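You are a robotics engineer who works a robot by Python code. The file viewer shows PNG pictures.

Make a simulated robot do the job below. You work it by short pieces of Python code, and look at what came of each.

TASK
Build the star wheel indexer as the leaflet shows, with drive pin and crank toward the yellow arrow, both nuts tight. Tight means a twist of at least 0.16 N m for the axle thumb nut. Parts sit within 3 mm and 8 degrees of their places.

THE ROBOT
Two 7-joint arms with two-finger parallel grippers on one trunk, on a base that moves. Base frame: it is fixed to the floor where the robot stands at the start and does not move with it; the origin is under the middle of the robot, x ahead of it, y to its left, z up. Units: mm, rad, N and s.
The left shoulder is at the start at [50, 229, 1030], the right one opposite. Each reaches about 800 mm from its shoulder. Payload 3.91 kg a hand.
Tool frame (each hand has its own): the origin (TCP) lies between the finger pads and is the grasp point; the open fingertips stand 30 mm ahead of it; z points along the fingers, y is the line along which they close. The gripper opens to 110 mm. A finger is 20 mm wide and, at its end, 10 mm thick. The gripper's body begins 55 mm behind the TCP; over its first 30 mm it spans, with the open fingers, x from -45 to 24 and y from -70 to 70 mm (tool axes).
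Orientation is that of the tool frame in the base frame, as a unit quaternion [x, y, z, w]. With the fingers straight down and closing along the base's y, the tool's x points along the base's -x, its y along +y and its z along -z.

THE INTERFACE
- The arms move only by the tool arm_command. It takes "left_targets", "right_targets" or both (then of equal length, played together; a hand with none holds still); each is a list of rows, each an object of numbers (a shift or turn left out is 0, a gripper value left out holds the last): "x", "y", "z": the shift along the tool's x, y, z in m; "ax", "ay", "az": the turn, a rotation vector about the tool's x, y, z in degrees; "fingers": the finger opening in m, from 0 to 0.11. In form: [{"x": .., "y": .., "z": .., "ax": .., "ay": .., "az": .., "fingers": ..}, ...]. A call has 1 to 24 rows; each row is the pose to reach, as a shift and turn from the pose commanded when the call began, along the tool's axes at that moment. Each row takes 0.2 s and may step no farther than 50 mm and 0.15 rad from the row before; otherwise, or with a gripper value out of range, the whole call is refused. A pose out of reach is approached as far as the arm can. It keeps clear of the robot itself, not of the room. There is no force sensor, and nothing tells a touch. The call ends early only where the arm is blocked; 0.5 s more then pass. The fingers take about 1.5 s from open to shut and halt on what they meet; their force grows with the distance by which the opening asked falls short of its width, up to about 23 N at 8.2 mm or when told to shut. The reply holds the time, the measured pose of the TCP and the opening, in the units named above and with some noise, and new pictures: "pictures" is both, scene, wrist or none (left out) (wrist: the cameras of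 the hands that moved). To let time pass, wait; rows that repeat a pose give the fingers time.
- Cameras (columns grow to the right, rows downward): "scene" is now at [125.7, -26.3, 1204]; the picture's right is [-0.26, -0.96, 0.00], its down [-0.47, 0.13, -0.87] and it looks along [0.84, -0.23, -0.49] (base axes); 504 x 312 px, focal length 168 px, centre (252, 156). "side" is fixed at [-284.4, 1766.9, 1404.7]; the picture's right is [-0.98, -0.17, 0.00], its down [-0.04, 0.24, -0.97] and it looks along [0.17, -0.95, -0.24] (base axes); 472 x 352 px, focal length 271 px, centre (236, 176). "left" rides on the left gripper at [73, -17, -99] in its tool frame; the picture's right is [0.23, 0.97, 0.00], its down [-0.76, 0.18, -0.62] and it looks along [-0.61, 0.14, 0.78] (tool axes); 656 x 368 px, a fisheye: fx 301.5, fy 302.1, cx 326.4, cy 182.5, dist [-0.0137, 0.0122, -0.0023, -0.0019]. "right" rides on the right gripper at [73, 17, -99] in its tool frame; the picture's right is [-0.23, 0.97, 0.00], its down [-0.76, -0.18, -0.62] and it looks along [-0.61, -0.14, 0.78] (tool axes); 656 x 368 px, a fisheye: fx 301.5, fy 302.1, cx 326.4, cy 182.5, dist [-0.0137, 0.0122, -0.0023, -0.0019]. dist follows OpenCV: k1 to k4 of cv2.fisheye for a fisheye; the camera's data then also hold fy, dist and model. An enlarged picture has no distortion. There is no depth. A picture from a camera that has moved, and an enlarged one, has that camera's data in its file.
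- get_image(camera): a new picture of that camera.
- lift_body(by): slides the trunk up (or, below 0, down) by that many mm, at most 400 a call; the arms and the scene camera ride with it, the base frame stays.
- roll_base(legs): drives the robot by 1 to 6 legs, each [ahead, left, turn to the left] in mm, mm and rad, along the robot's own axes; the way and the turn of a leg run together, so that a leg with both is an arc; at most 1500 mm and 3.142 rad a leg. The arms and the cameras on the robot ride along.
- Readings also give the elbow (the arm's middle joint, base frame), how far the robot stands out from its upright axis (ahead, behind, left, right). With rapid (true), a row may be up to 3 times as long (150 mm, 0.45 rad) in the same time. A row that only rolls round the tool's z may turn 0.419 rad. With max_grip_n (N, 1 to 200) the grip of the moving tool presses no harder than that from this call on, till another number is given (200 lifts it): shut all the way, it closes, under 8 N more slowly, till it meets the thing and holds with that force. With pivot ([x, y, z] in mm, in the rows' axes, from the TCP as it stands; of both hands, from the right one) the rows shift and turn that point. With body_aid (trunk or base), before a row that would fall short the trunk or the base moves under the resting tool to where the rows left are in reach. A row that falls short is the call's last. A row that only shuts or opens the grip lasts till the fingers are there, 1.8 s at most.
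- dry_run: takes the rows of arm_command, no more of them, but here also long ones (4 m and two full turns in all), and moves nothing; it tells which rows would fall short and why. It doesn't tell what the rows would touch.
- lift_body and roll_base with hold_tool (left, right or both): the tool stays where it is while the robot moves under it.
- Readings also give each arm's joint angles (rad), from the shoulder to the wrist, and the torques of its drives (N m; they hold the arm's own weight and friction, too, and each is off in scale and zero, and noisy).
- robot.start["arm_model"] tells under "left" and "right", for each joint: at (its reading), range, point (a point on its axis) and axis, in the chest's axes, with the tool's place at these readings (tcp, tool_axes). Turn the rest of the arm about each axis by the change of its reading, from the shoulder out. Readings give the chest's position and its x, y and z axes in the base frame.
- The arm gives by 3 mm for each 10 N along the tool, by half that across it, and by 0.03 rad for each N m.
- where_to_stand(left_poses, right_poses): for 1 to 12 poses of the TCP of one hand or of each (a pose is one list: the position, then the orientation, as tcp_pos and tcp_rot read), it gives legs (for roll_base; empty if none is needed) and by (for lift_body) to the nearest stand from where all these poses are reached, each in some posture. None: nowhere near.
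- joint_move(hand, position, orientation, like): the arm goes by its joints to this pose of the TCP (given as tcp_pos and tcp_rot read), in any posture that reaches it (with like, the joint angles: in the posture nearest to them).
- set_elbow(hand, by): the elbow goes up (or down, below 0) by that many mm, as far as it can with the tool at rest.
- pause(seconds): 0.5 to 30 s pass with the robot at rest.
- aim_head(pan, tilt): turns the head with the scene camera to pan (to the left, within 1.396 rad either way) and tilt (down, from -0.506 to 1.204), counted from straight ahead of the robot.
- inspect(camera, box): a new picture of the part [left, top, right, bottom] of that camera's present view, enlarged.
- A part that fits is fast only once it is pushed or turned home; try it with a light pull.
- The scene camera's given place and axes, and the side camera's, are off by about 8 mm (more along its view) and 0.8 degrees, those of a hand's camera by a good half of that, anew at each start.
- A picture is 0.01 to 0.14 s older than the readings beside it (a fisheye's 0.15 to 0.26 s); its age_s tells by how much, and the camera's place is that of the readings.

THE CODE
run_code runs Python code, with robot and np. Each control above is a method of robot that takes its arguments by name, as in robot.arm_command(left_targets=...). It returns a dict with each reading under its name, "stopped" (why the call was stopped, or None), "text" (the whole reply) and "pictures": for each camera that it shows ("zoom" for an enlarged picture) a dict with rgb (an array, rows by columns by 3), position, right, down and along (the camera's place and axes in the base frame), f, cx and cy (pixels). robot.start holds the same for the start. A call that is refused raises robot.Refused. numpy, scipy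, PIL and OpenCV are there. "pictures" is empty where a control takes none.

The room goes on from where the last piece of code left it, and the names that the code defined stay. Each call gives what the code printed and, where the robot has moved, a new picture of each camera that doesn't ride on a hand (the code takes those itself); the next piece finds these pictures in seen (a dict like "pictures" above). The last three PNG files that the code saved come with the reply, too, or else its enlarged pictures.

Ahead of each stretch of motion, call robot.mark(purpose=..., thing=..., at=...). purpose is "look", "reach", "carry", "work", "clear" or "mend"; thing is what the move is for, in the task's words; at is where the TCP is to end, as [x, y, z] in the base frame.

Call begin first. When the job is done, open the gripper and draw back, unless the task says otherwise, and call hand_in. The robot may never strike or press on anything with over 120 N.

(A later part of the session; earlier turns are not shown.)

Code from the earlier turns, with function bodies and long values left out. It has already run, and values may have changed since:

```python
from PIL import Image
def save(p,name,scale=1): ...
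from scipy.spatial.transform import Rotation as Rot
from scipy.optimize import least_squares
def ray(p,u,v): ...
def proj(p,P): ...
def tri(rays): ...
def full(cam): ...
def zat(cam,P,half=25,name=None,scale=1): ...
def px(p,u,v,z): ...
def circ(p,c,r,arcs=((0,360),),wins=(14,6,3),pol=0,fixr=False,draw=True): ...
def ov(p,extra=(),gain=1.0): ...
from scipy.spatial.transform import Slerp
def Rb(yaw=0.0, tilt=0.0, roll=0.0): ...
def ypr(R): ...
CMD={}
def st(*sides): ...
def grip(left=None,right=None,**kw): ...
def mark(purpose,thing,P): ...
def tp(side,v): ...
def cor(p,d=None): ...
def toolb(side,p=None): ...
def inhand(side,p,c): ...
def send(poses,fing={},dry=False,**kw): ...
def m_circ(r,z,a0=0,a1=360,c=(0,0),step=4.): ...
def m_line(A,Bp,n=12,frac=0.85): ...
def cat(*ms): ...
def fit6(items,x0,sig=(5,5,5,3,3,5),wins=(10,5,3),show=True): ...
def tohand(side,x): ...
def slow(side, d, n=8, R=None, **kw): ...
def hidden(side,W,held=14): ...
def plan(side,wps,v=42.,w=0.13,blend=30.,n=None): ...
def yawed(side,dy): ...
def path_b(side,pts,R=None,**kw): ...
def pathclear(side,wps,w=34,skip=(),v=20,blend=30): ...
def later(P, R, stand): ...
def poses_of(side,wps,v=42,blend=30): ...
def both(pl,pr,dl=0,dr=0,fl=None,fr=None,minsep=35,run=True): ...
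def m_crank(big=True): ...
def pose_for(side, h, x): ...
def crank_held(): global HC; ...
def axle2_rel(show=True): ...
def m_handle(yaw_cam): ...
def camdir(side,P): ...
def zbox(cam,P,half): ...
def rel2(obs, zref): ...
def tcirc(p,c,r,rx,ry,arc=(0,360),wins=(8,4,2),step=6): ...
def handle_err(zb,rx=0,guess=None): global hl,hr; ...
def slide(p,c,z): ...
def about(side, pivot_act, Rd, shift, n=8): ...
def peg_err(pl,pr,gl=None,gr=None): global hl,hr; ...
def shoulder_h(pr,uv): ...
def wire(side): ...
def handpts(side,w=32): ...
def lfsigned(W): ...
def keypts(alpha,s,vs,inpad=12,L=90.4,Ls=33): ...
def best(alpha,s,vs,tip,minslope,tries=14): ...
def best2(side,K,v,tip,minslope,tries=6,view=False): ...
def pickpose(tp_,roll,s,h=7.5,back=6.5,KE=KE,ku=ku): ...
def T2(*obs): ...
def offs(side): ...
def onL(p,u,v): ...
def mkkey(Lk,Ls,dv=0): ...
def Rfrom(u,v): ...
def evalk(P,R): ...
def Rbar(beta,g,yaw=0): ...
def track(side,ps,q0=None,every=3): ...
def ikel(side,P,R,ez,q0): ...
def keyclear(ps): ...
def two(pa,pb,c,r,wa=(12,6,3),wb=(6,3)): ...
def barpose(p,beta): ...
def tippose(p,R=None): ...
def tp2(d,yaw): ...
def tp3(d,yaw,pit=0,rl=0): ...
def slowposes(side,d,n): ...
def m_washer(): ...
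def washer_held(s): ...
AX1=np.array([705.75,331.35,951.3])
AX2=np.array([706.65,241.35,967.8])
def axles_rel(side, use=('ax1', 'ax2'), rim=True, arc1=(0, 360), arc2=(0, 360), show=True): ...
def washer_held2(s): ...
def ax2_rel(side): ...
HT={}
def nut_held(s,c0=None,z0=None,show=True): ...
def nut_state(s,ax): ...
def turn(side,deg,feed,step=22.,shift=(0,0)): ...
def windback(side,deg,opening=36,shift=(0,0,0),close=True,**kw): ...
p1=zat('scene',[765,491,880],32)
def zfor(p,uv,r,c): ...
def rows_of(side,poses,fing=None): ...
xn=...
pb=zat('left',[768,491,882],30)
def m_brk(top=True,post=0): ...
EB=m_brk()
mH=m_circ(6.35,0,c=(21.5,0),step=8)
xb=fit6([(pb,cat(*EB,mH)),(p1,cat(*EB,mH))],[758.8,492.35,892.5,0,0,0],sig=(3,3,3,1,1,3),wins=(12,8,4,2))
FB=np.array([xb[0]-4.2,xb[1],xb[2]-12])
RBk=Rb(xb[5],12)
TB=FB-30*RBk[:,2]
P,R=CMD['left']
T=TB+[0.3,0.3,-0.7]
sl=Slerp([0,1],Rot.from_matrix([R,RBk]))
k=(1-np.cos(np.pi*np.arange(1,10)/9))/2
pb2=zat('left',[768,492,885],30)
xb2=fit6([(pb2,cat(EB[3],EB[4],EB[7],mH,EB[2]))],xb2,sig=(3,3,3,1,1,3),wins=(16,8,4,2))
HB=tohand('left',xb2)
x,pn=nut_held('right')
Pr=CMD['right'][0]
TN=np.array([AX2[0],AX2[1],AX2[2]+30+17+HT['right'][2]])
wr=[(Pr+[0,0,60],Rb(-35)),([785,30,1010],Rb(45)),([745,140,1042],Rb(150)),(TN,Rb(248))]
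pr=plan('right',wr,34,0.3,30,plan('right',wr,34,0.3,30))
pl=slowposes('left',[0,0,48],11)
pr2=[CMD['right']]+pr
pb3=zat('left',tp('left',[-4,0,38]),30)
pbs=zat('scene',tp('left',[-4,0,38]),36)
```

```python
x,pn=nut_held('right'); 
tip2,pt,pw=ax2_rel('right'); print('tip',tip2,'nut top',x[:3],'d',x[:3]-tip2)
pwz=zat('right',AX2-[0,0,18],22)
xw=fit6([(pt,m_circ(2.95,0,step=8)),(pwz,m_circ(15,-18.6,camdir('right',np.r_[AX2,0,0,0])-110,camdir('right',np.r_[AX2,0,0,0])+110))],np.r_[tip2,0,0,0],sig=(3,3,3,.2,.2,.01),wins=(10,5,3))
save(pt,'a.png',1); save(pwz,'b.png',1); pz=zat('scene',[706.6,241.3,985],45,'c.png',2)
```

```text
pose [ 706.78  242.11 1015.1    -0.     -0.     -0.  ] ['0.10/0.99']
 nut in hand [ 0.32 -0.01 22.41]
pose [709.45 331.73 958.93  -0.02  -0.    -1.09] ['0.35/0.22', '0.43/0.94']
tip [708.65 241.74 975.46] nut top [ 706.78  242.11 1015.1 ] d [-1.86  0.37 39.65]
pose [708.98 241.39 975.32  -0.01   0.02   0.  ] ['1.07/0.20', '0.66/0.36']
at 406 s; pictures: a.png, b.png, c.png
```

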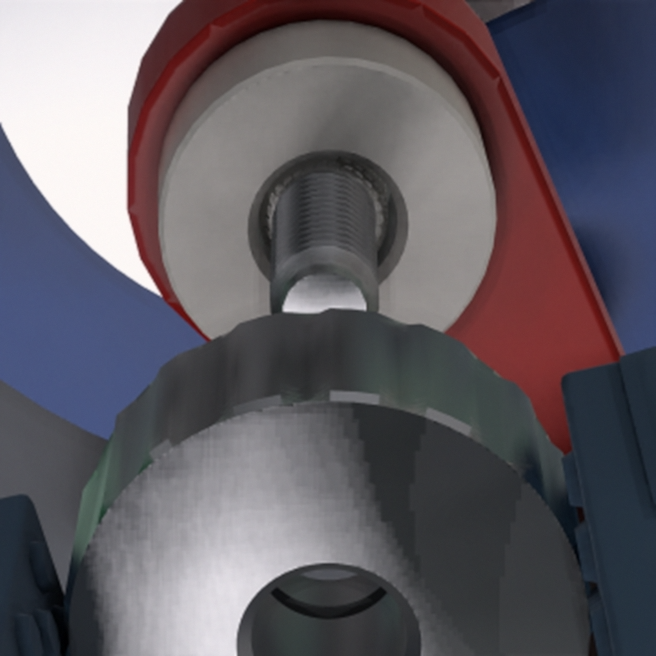

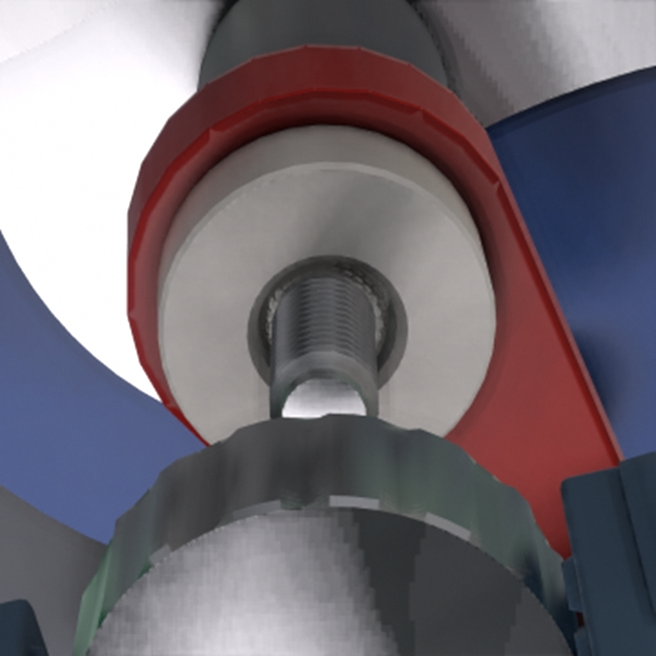

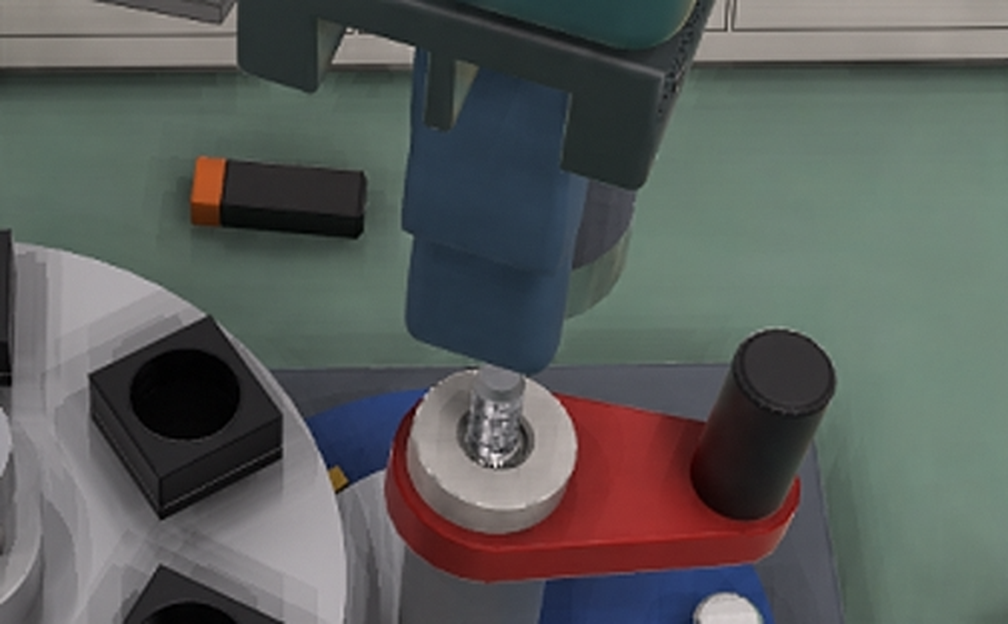

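```python
a=camdir('right',np.r_[AX2,0,0,0]); pt['ov']=[]; pwz['ov']=[]; pw['ov']=[]
print([px(pwz,u,v,AX2[2]-18.6) for u,v in ((168,320),(495,320),(328,163))])
ow=circ(pwz,AX2-[0,0,18.6],13,arcs=((a-110,a+110),),wins=(12,6,3)); print(ow['c'],ow['r'],ow['inl'])
ot=circ(pt,AX2,2.95,arcs=((a-75,a+75),),wins=(14,6,3),fixr=True); print(ot['c'],ot['r'],ot['inl'])
m=m_circ(68,912.5-AX2[2],0,360,c=(AX1-AX2)[:2],step=3); W=m[0]+AX2; f=full('right'); uv=proj(cor(f),W); ok=(uv[:,1]>3)&~hidden('right',W,16)&(np.linalg.norm(W[:,:2]-AX2[:2],axis=1)>32)
xa=fit6([(pt,m_circ(2.95,0,a-75,a+75,step=6)),(pw,(m[0][ok],m[1][ok]))],np.r_[ot['c'],0,0,0],sig=(3,3,3,.1,.1,.2),wins=(6,4,2))
Image.fromarray(ov(pt)).save('a.png'); Image.fromarray(ov(pwz)).save('b.png'); Image.fromarray(ov(pw)).save('c.png')
pzs=zat('scene',AX2,12); os_=circ(pzs,AX2,2.95,wins=(14,6,3)); print('scene tip',os_['c'],os_['r'],os_['inl'])
```

```text
[array([697.37, 249.65, 949.2 ]), array([718.01, 235.1 , 949.2 ]), array([714.2 , 252.18, 949.2 ])]
[706.76 241.4  949.2 ] 13.192786816860021 0.8378378378378378
[707.23 240.48 967.8 ] 2.95 0.64
pose [708.23 242.02 972.47   0.    -0.    -0.4 ] ['0.36/0.72', '0.31/0.79']
scene tip [706.62 241.31 967.8 ] 2.9826448302797166 0.5916666666666667
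at 406 s; pictures: a.png, b.png, c.png
```

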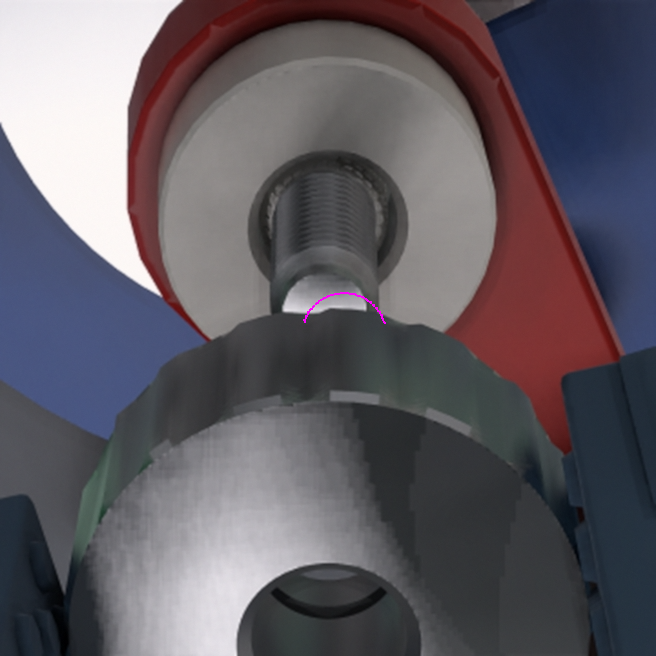

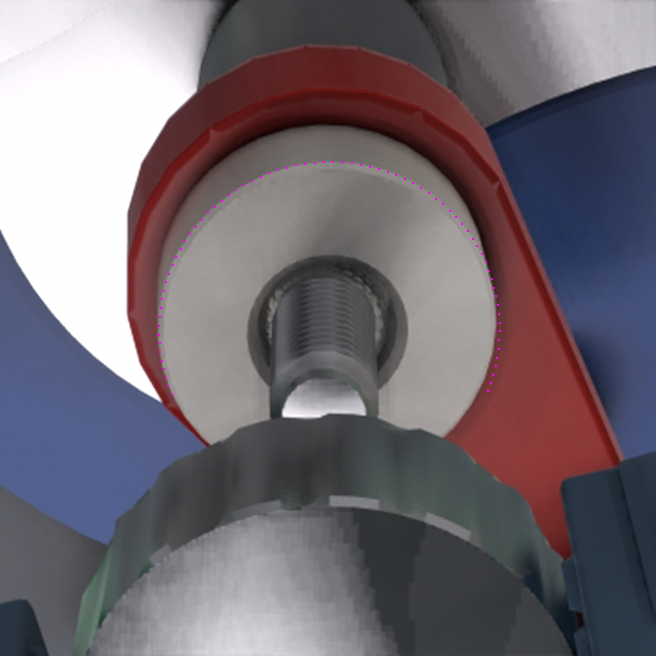

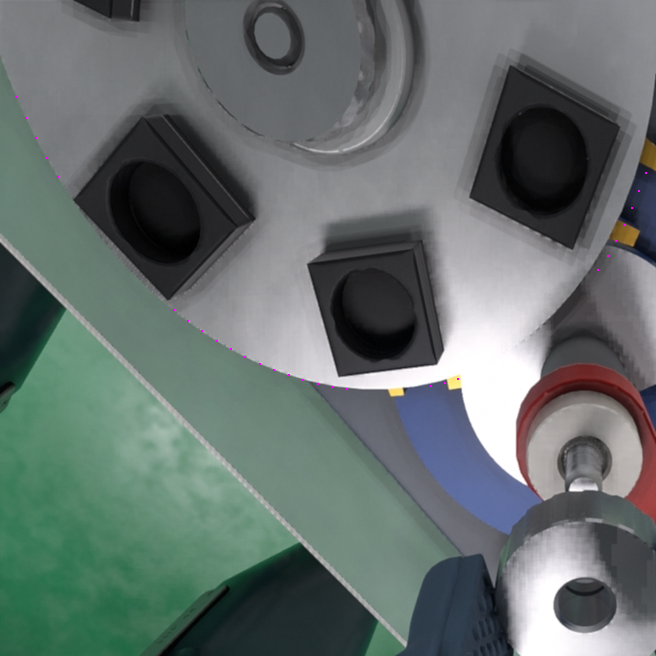

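```python
Q=np.array([px(pt,u,v,AX2[2]) for u,v in ((325,274),(283,305),(366,305),(297,284),(353,284))])[:,:2]
s=least_squares(lambda c: np.linalg.norm(Q-c[:2],axis=1)-c[2],[706.6,241.3,2.95]); print('tip',s.x)
s=least_squares(lambda c: np.linalg.norm(Q-c[:2],axis=1)-2.95,[706.6,241.3]); print('tip',s.x)
Q=np.array([px(pwz,u,v,AX2[2]-18.6) for u,v in ((248,330),(408,330),(328,255),(270,278),(386,278))])[:,:2]
s=least_squares(lambda c: np.linalg.norm(Q-c[:2],axis=1)-c[2],[706.6,241.3,6]); print('washer hole',s.x)
print('nut',x[:3], toolb('right',pt)[0], toolb('right',pn)[0])
```

```text
tip [706.84 242.29   3.06]
tip [706.92 242.41]
washer hole [706.78 241.56   6.22]
nut [ 706.78  242.11 1015.1 ] [ 706.68  241.8  1037.51] [ 706.68  241.8  1037.51]
at 406 s; pictures: none, as the robot has not moved
```

```python
mark('carry','second thumb nut',CMD['right'][0]-[0,0,42])
slow('right',[0,0.2,-27.5],9); st('right')
x,pn=nut_held('right'); pz=zat('scene',[706.6,241.3,970],26,'c.png',2); pwz=zat('right',AX2-[0,0,14],24); save(pwz,'b.png',1); save(pn,'a.png',1)
```

```text
right [ 706.81  242.99 1010.19] [-111.98    0.07   -0.04] cmd-act [-0.16 -1.44 -0.46] w 29.1 q [1.45, 0.445, -1.424, 2.016, 1.511, -1.702, -2.787] tq [11.05, -0.11, 7.24, 0.11, -0.12, -0.04, -0.15]
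pose [706.93 243.31 987.86  -0.    -0.    -0.  ] ['0.10/1.00']
 nut in hand [ 0.36 -0.   22.33]
at 408 s; pictures: scene, side, c.png, b.png, a.png
```

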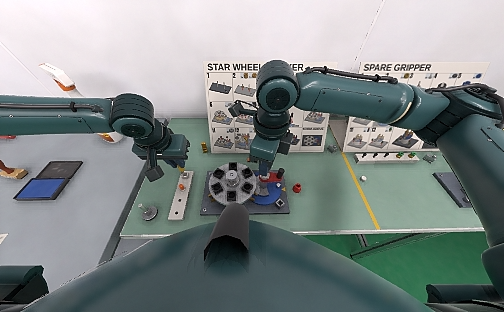

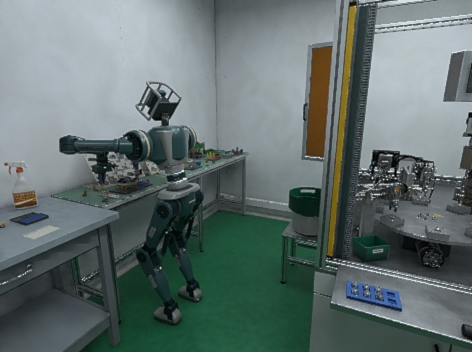

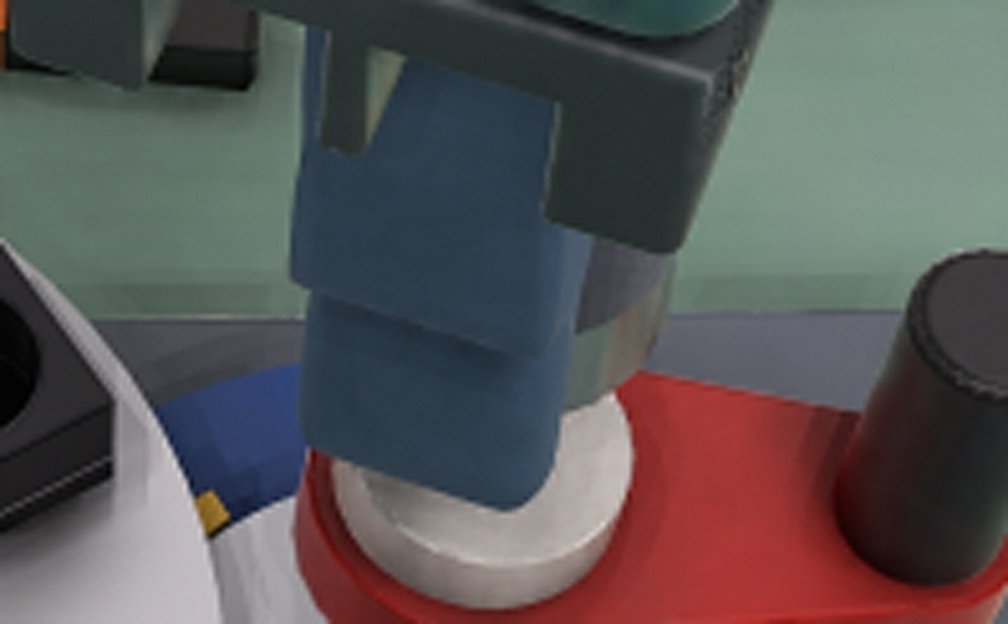

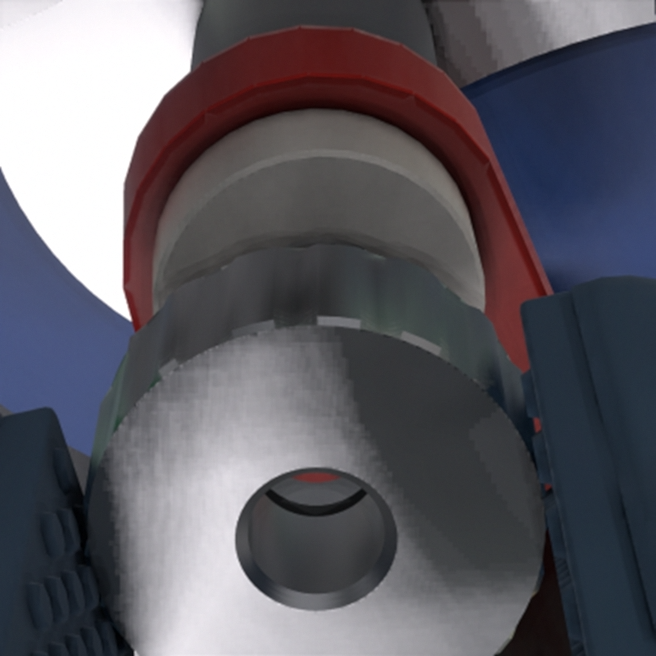

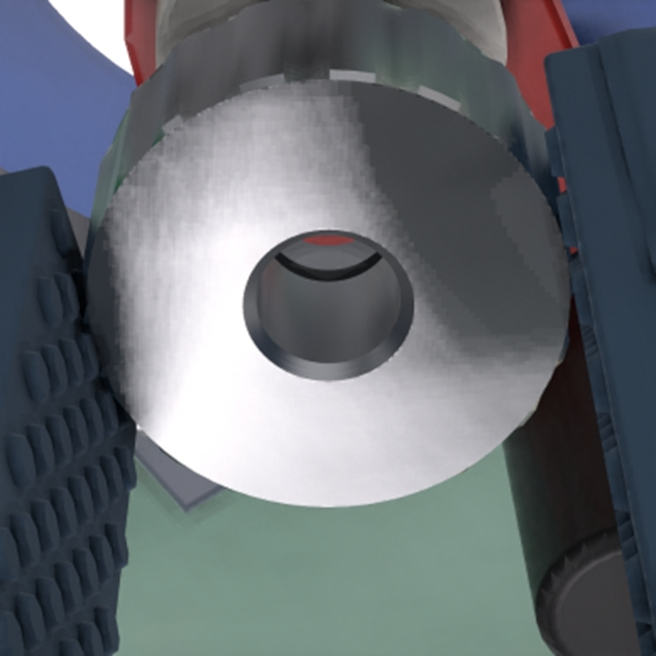

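```python
def nut2_state(s='right',show=True):
    p=zat(s,tp(s,[0,0,21]),19); x0=np.r_[tp(s,HT[s]),0,0,0]; a=camdir(s,x0)
    mN=cat(m_circ(5.185,0,step=4),m_circ(14.6,0,a-50,a+50,step=3),m_circ(14.6,0,a+135,a+225,step=3))
    x=fit6([(p,mN)],x0,sig=(3,3,3,4,4,.01),wins=(16,8,4,2),show=False); HT[s]=inhand(s,p,x[:3])
    print(' nut in hand',HT[s],'tilt',x[3:5],'top',x[:3]); return x,p
a=camdir('right',np.r_[AX2,0,0,0])
ow=circ(pwz,[706.8,241.8,949.2],13.19,arcs=((a-70,a+70),),wins=(14,6,3),fixr=True); print(ow['c'],ow['inl'])
ow2=circ(pwz,[706.8,241.8,949.2],13.19,arcs=((a-70,a+70),),wins=(14,6,3)); print(ow2['c'],ow2['r'],ow2['inl'])
Image.fromarray(ov(pwz)).save('b.png'); x,pn=nut2_state()
```

```text
[706.21 240.93 949.2 ] 0.9361702127659575
[706.29 241.15 949.2 ] 12.991195009316778 0.9574468085106383
 nut in hand [ 0.31 -0.   22.41] tilt [-0.24 -0.08] top [706.9  243.26 987.78]
at 408 s; pictures: b.png
```

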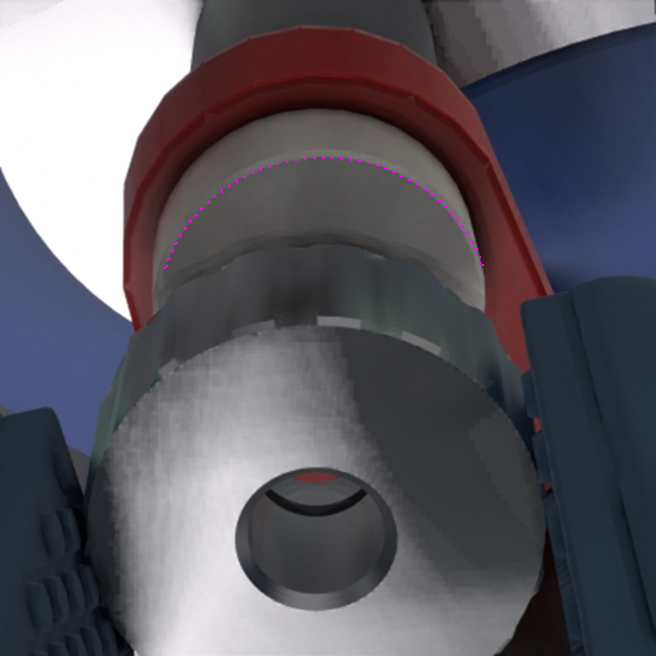

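```python
path_b('right',[(-0.2,-0.5,-0.5),(-0.3,-0.8,-1.5),(-0.3,-0.8,-3),(-0.3,-0.8,-4.5),(-0.3,-0.7,-6),(-0.3,-0.6,-7.5),(-0.3,-0.6,-8)]); st('right'); x,pn=nut2_state(); save(pn,'a.png',1)
```

```text
right [ 706.    240.79 1001.92] [-111.91    0.      0.07] cmd-act [ 0.35  0.16 -0.19] w 29.1 q [1.435, 0.45, -1.438, 2.023, 1.491, -1.689, -2.787] tq [11.15, 0.68, 7.06, 0.71, 0.13, -0.12, -0.11]
 nut in hand [ 0.34  0.   22.37] tilt [-0.21 -0.26] top [706.15 241.09 979.56]
at 409 s; pictures: scene, side, a.png
```

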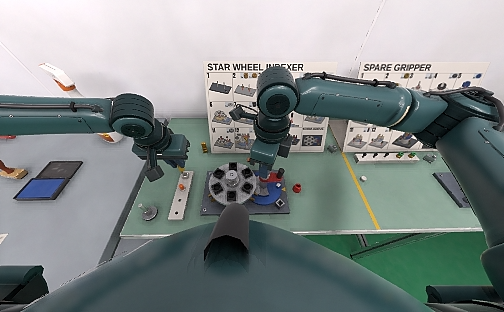

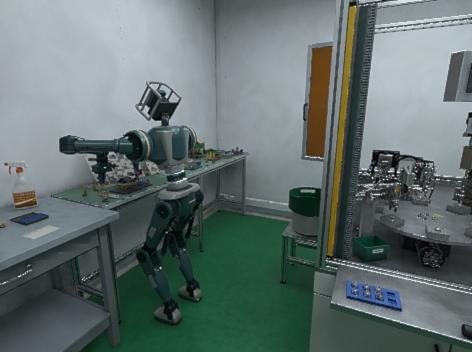

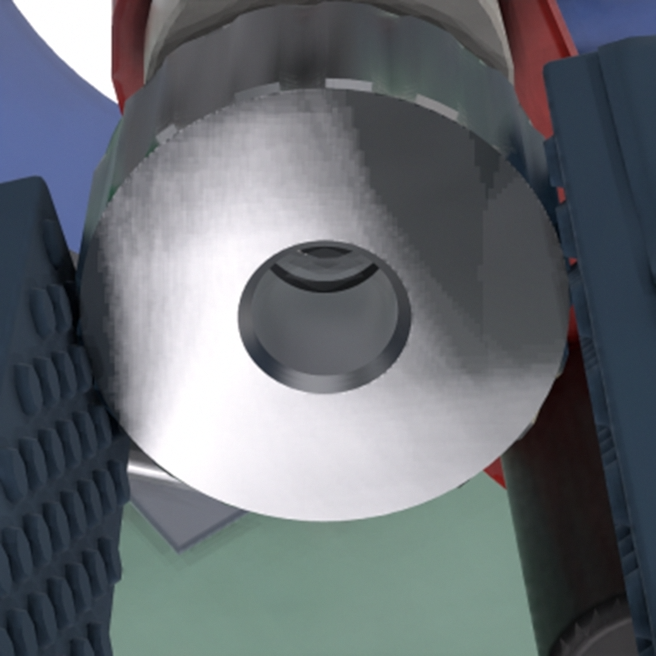

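```python
mark('work','thumb nut on the crank axle',CMD['right'][0]-[0,0,8])
slow('right',[0.1,0.1,-8],8); st('right'); x,pn=nut2_state(); save(pn,'a.png',1)
```

```text
right [707.46 241.09 994.96] [-111.99   -0.02   -0.01] cmd-act [-1.01 -0.04 -1.23] w 29.1 q [1.422, 0.45, -1.447, 2.019, 1.475, -1.679, -2.791] tq [10.04, -0.13, 6.31, 1.14, 0.24, -0.1, -0.08]
 nut in hand [ 0.34  0.01 22.66] tilt [-0.03  0.13] top [707.59 241.41 972.31]
at 411 s; pictures: scene, side, a.png
```

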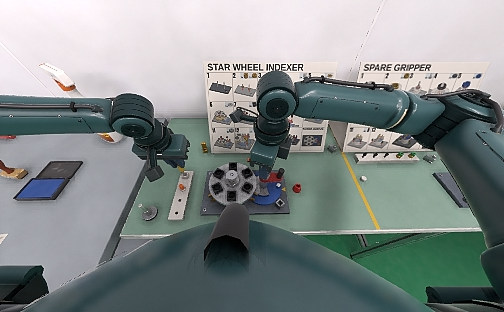

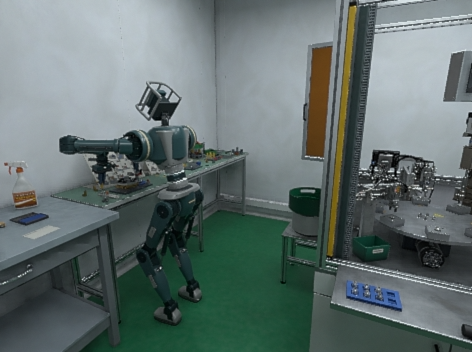

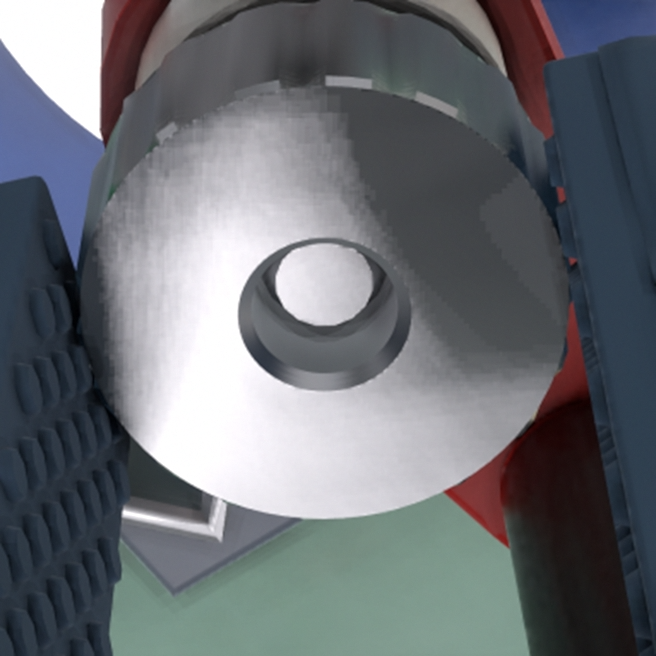

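```python
def tipdepth(p,x,d0):
    a=camdir(p['cam'],x); best=None
    c=x[:3]-[0,0,d0]; xx=fit6([(p,m_circ(2.95,0,a+95,a+265,step=5))],np.r_[c,0,0,0],sig=(.01,.01,3,.01,.01,.01),wins=(14,8,4,2),show=False)
    print(' top - tip %.2f'%(x[2]-xx[2])); return x[2]-xx[2]
d2=tipdepth(pn,x,4.0)
ps=turn('right',324,1.6,shift=(0.2,0)); print(robot.dry_run(right_targets=rows_of('right',ps))['text'][:100])
send({'right':ps}); st('right'); x,pn=nut2_state(); d2=tipdepth(pn,x,d2-1.1); save(pn,'a.png',1)
```

```text
top - tip 4.08
every row is in reach
right [706.56 241.4  993.68] [-76.22  -0.03   0.09] cmd-act [ 0.09 -0.35 -1.55] w 29.0 q [1.353, 0.442, -1.375, 2.018, 1.433, -1.744, 2.859] tq [9.92, 0.99, 6.1, 0.61, 0.11, -0.33, -0.06]
 nut in hand [ 0.37  0.03 22.47] tilt [0.08 0.18] top [706.53 241.78 971.2 ]
 top - tip 2.98
at 415 s; pictures: scene, side, a.png
```

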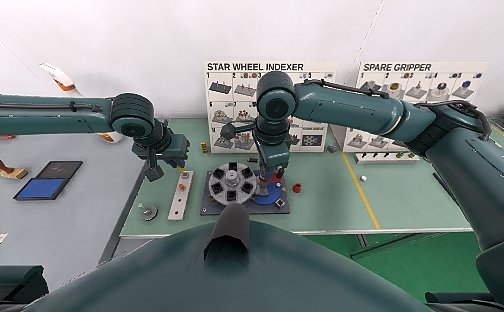

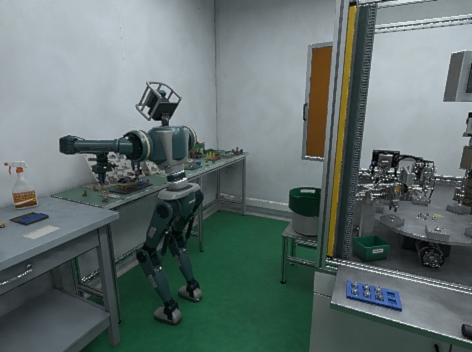

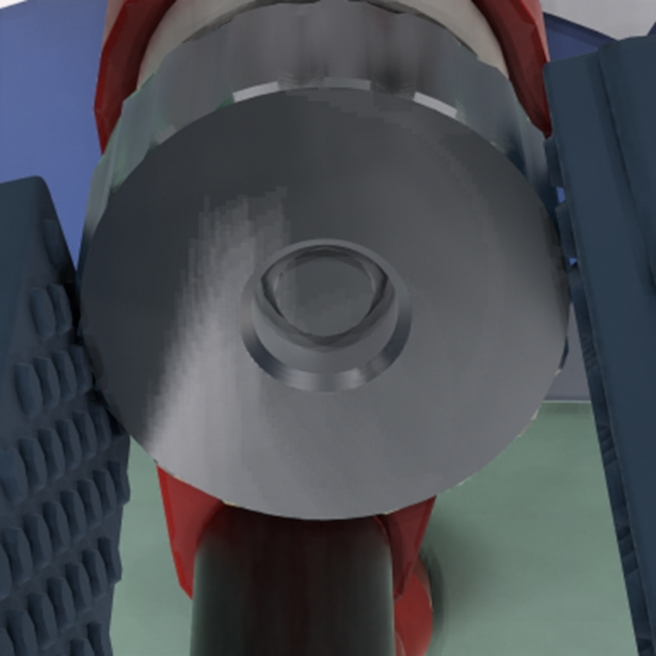

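```python
def stroke2(deg=324,shift=(0,0,0),**kw):
    global d2,x,pn
    mark('work','thumb nut on the crank axle',CMD['right'][0]+[0,0,-1.1])
    r=windback('right',324,opening=35.5,shift=shift,**kw)
    if r['stopped']: return
    x,p0=nut2_state(); save(p0,'b.png',1)
    send({'right':turn('right',deg,1.15*deg/324)}); st('right'); x,pn=nut2_state(); d2=tipdepth(pn,x,d2-1.1*deg/324); save(pn,'a.png',1)
stroke2(shift=(0,0.1,0.8),max_grip_n=16)
```

```text
nut in hand [ 0.57  0.03 21.96] tilt [-0.02  0.11] top [706.85 241.98 970.64]
right [706.43 241.59 992.11] [-76.13   0.09   0.11] cmd-act [ 0.22 -0.44 -0.33] w 29.1 q [1.346, 0.442, -1.379, 2.019, 1.426, -1.742, 2.857] tq [10.79, 1.83, 7.06, 1.09, -0.13, -0.7, -0.07]
 nut in hand [ 0.48  0.05 21.91] tilt [-0.    0.27] top [706.41 242.05 970.2 ]
 top - tip 1.87
at 424 s; pictures: scene, side, b.png, a.png
```

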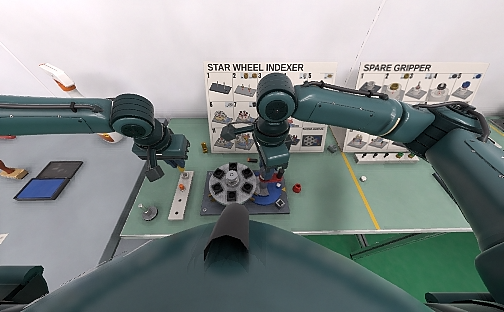

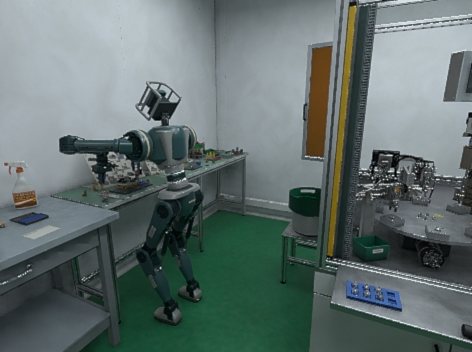

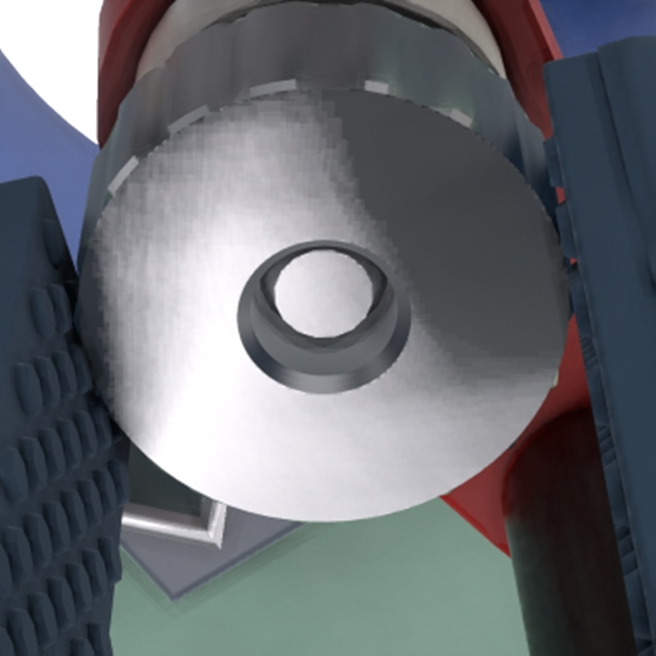

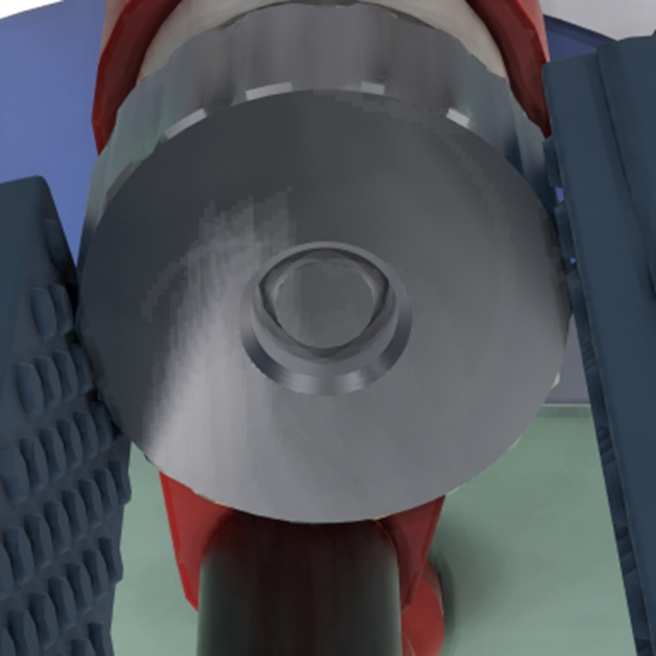

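```python
stroke2(shift=(0.1,0.5,0))
```

```text
nut in hand [ 0.62  0.02 22.31] tilt [0.03 0.02] top [706.79 242.31 970.09]
right [707.   241.18 991.58] [-75.91   0.18  -0.02] cmd-act [-0.25  0.47 -0.95] w 28.7 q [1.335, 0.438, -1.375, 2.016, 1.415, -1.749, 2.85] tq [11.07, 0.17, 7.64, 0.74, -0.22, 0.01, -0.07]
 nut in hand [ 0.62  0.02 22.3 ] tilt [-0.07  0.26] top [706.88 241.71 969.29]
 top - tip 0.72
at 432 s; pictures: scene, side, b.png, a.png
```

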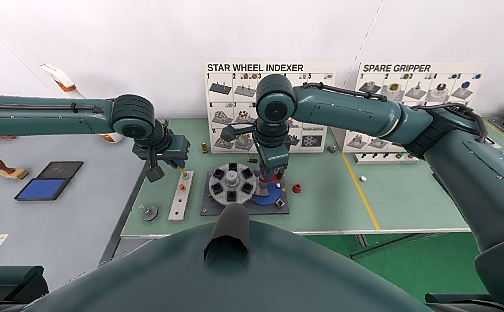

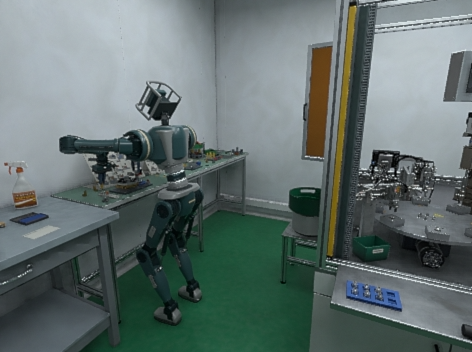

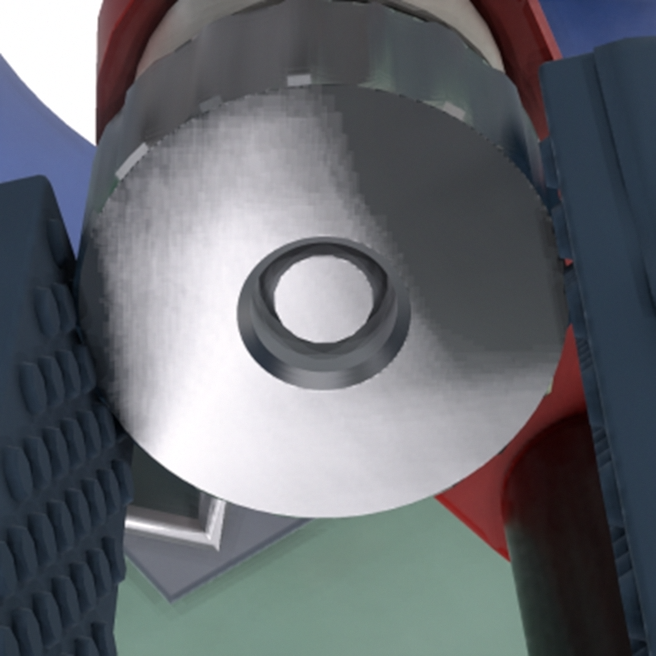

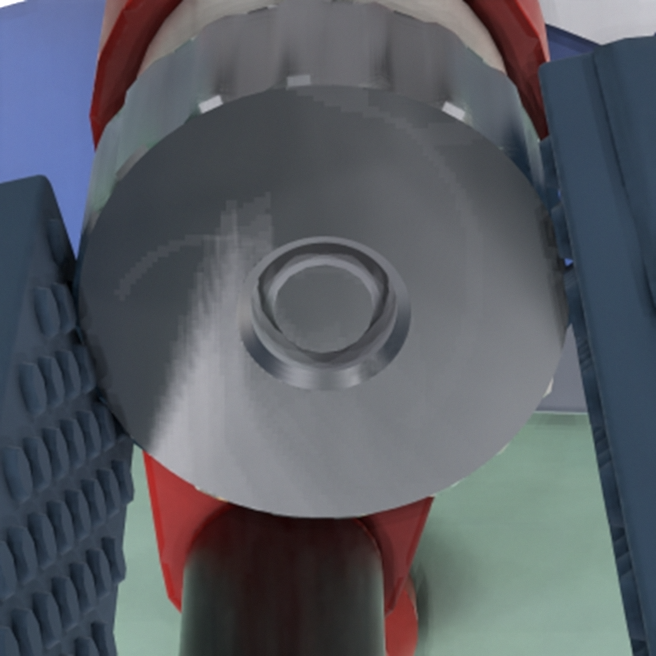

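```python
stroke2(shift=(0,0,-0.2))
```

```text
nut in hand [-0.17  0.03 21.81] tilt [0.01 0.06] top [707.26 241.8  969.45]
right [707.44 241.48 990.01] [-76.18   0.06   0.11] cmd-act [-0.69  0.17 -0.73] w 29.1 q [1.344, 0.438, -1.382, 2.018, 1.421, -1.742, 2.859] tq [10.19, 0.06, 7.11, 1.27, 0.5, -0.2, -0.09]
 nut in hand [-0.15  0.03 21.75] tilt [0.04 0.02] top [707.55 241.33 968.25]
 top - tip -0.38
at 441 s; pictures: scene, side, b.png, a.png
```

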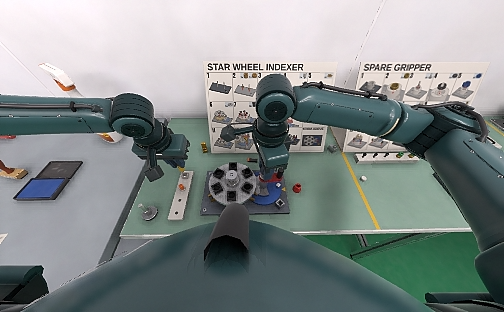

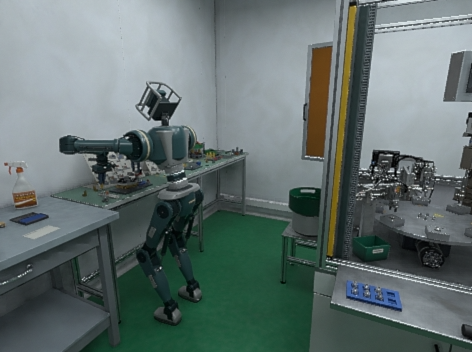

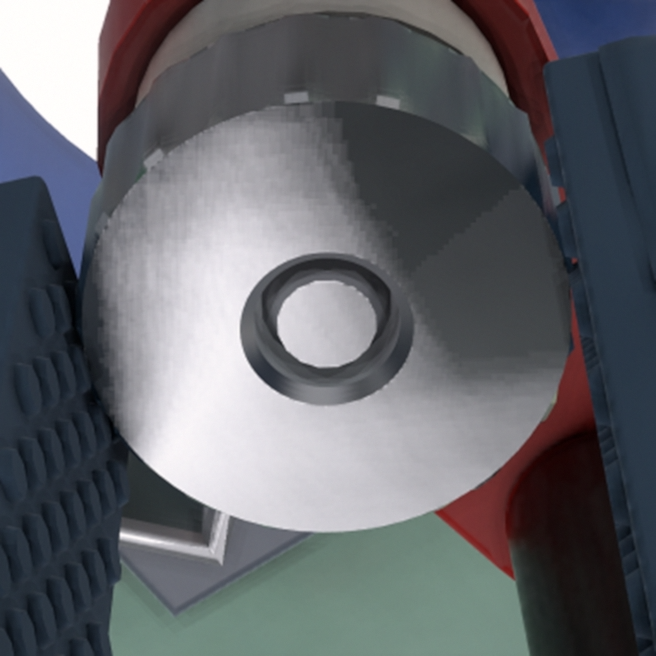

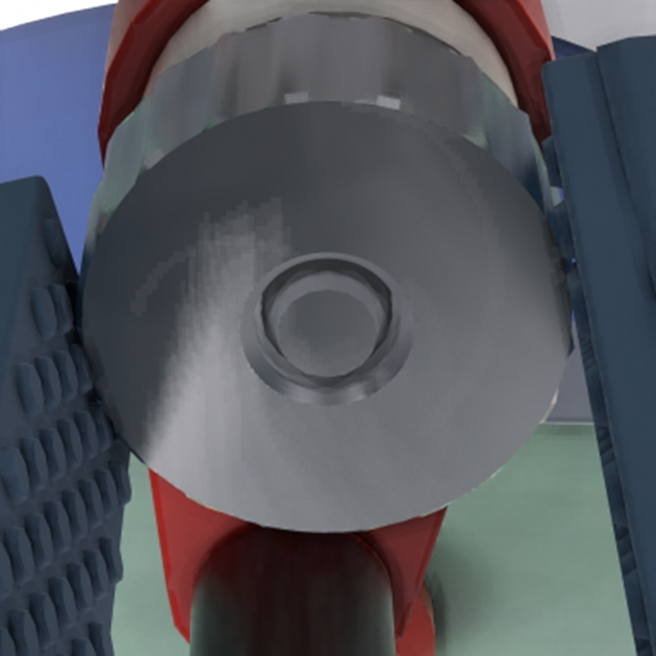

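```python
mark('work','thumb nut on the crank axle',CMD['right'][0]+[0,0,-0.5])
r=windback('right',240,opening=35.5,shift=(0.2,-0.1,0),max_grip_n=200)
x,p0=nut2_state(); save(p0,'b.png',1)
send({'right':turn('right',155,0.55)}); st('right'); print('cmd',ypr(CMD['right'][1])); x,pn=nut2_state(); d2=tipdepth(pn,x,-0.9); save(pn,'a.png',1)
```

```text
nut in hand [ 0.14  0.04 21.71] tilt [-0.01 -0.29] top [707.98 240.89 968.49]
right [707.35 241.48 989.31] [ 9.34 -0.05 -0.03] cmd-act [-0.4   0.07 -0.58] w 29.2 q [1.367, 0.447, -1.424, 2.016, 1.429, -1.702, 1.367] tq [10.74, 0.47, 7.25, 0.37, -0.1, -0.18, 0.15]
cmd [ 9. -0.  0.]
 nut in hand [-0.15  0.03 21.68] tilt [0.01 0.12] top [707.48 241.52 967.63]
 top - tip -0.90
at 448 s; pictures: scene, side, b.png, a.png
```

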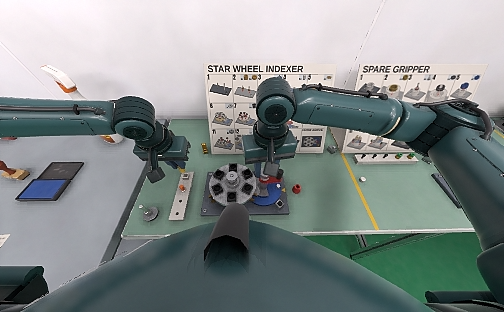

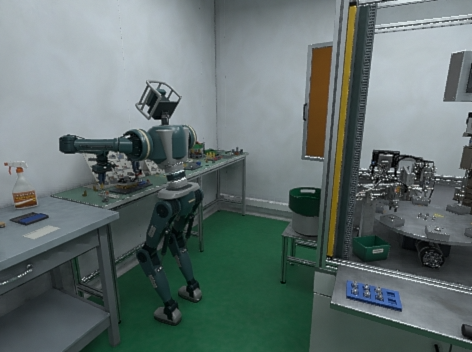

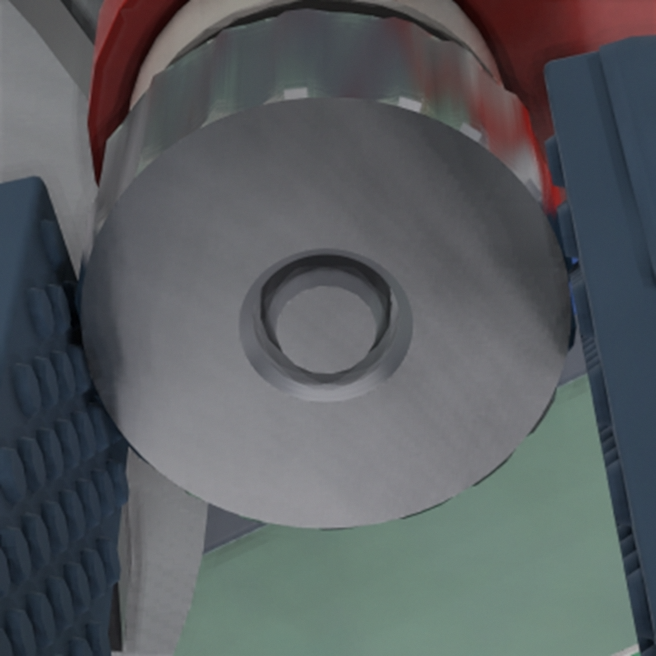

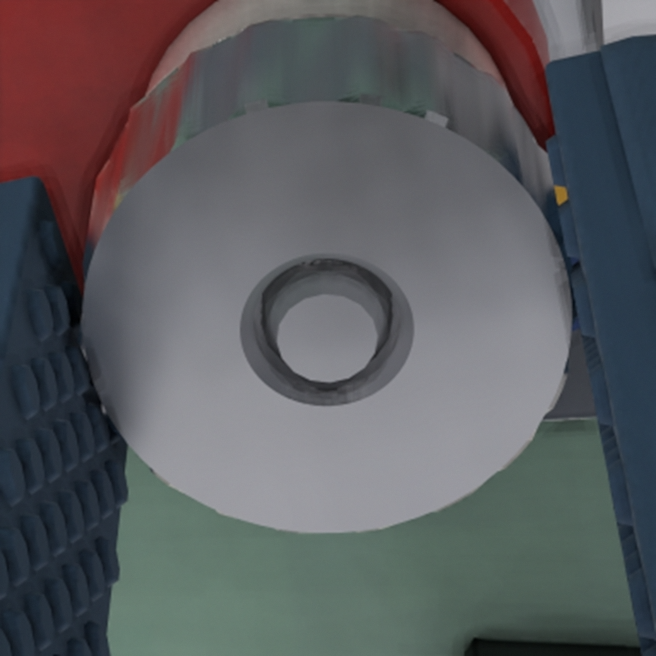

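```python
send({'right':[(CMD['right'][0],yawed('right',-5))]}); st('right'); print('cmd',ypr(CMD['right'][1]))
x,pn=nut2_state(); d2=tipdepth(pn,x,-0.9); save(pn,'a.png',1); save(full('right'),'b.png',2)
```

```text
right [706.97 241.85 989.33] [ 4.28 -0.11  0.03] cmd-act [-0.02 -0.3  -0.6 ] w 29.1 q [1.361, 0.445, -1.419, 2.014, 1.428, -1.705, 1.454] tq [10.57, 0.08, 7.34, 0.69, -0.09, -0.19, 0.08]
cmd [ 4. -0.  0.]
 nut in hand [-0.21  0.04 21.72] tilt [0.04 0.16] top [707.14 241.92 967.61]
 top - tip -0.90
at 448 s; pictures: scene, side, a.png, b.png
```

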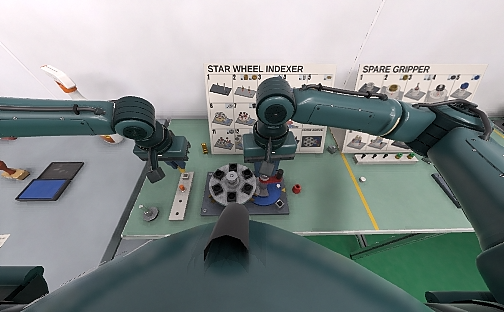

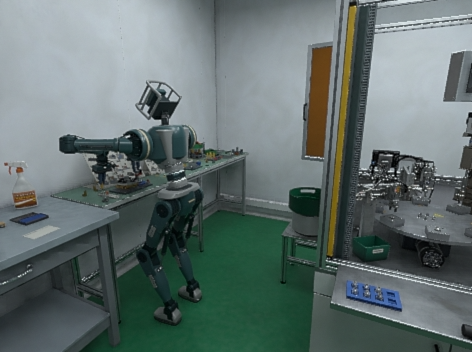

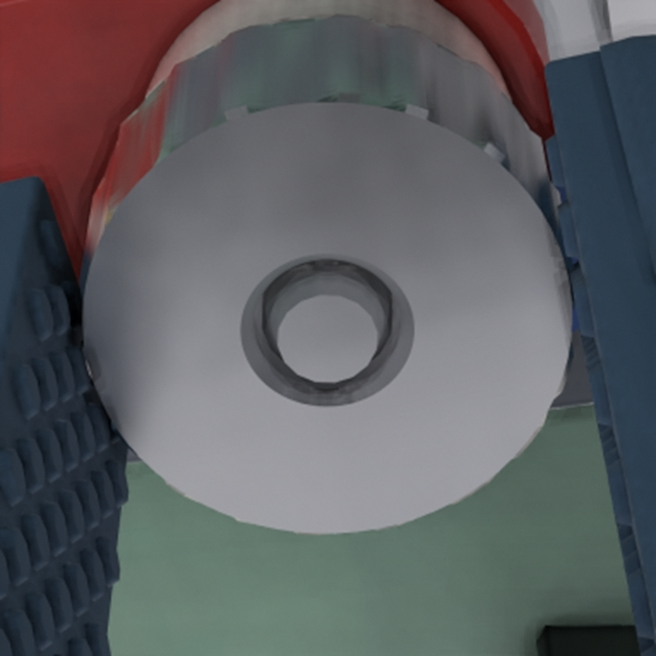

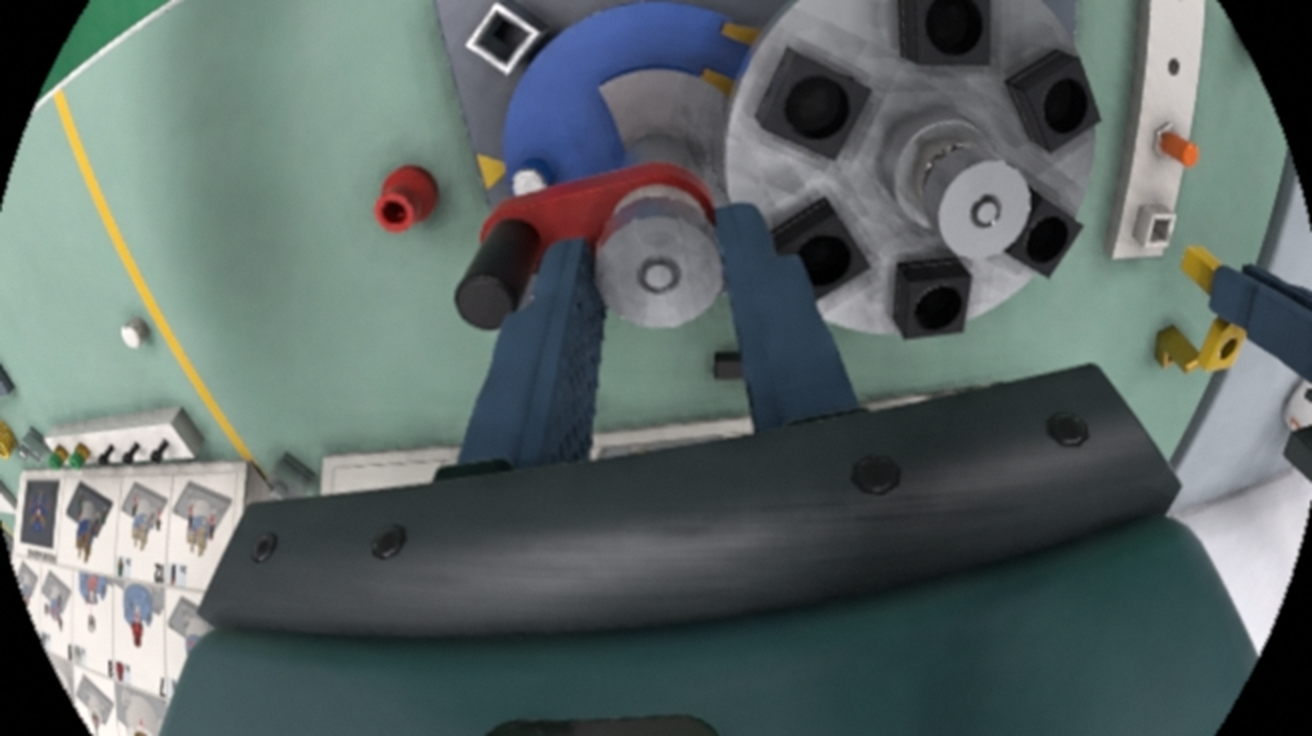

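```python
send({'right':[(CMD['right'][0],yawed('right',-7))]}); st('right'); print('cmd',ypr(CMD['right'][1]))
x,pn=nut2_state(); d2=tipdepth(pn,x,-0.9); save(pn,'a.png',1)
```

```text
right [707.58 241.7  988.82] [-2.87 -0.08 -0.03] cmd-act [-0.63 -0.15 -0.09] w 28.4 q [1.354, 0.445, -1.412, 2.014, 1.424, -1.712, 1.576] tq [10.9, -0.42, 7.09, 0.65, -0.1, -0.19, 0.08]
cmd [-3. -0.  0.]
 nut in hand [-0.1   0.03 21.75] tilt [0.03 0.16] top [707.65 241.71 967.07]
 top - tip -0.90
at 449 s; pictures: scene, side, a.png
```

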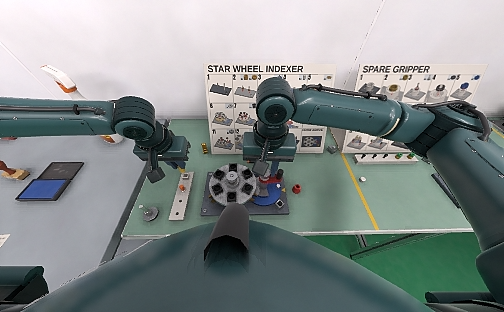

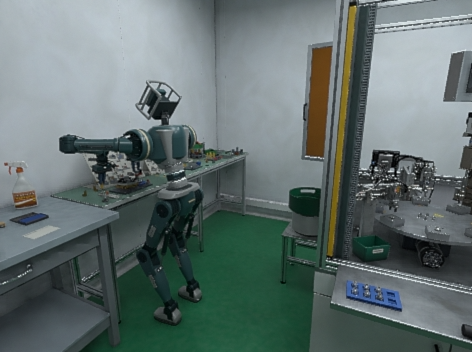

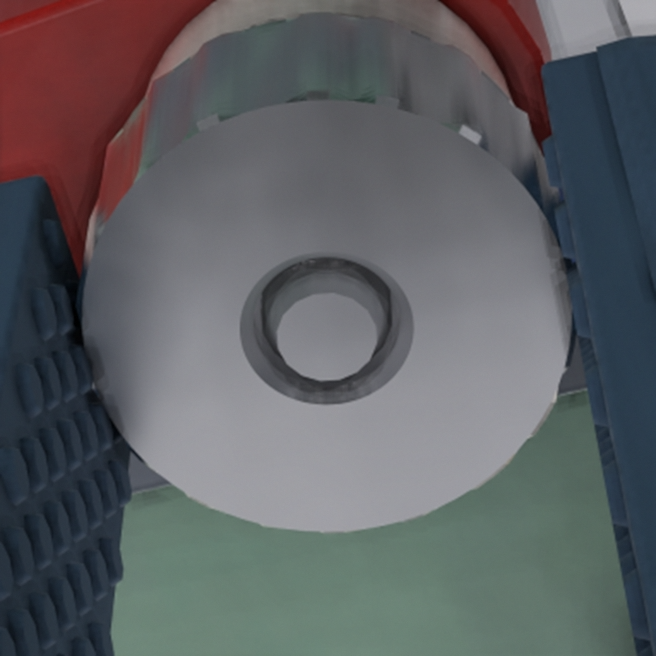

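```python
pso=zat('right',[653.9,196.5,880],20); save(pso,'a.png',1)
pbr=zat('right',tp('left',[-2,0,32]),32); save(pbr,'b.png',1)
pbl=zat('left',tp('left',[-2,0,36]),30); save(pbl,'c.png',1)
P,R=toolb('left',pb3)
for a_,b_ in (((300,114),(594/2,462/2)),((415,139),(497/2,462/2))):
    X,e=tri([ray(cor(pb3),*a_),ray(cor(pbs),*b_)]); print(X,e,(X-P)@R)
print(P,ypr(R))
```

```text
[752.15 485.26 897.26] [0.1838930595633172, 0.1838930595633536] [ 8.77 -5.48 59.5 ]
[751.77 497.12 897.86] [0.2590038064731751, 0.25900380647339033] [ 9.04  6.37 58.85]
[748.23 490.6  957.28] [-0.17 12.12  0.15]
at 449 s; pictures: a.png, b.png, c.png
```

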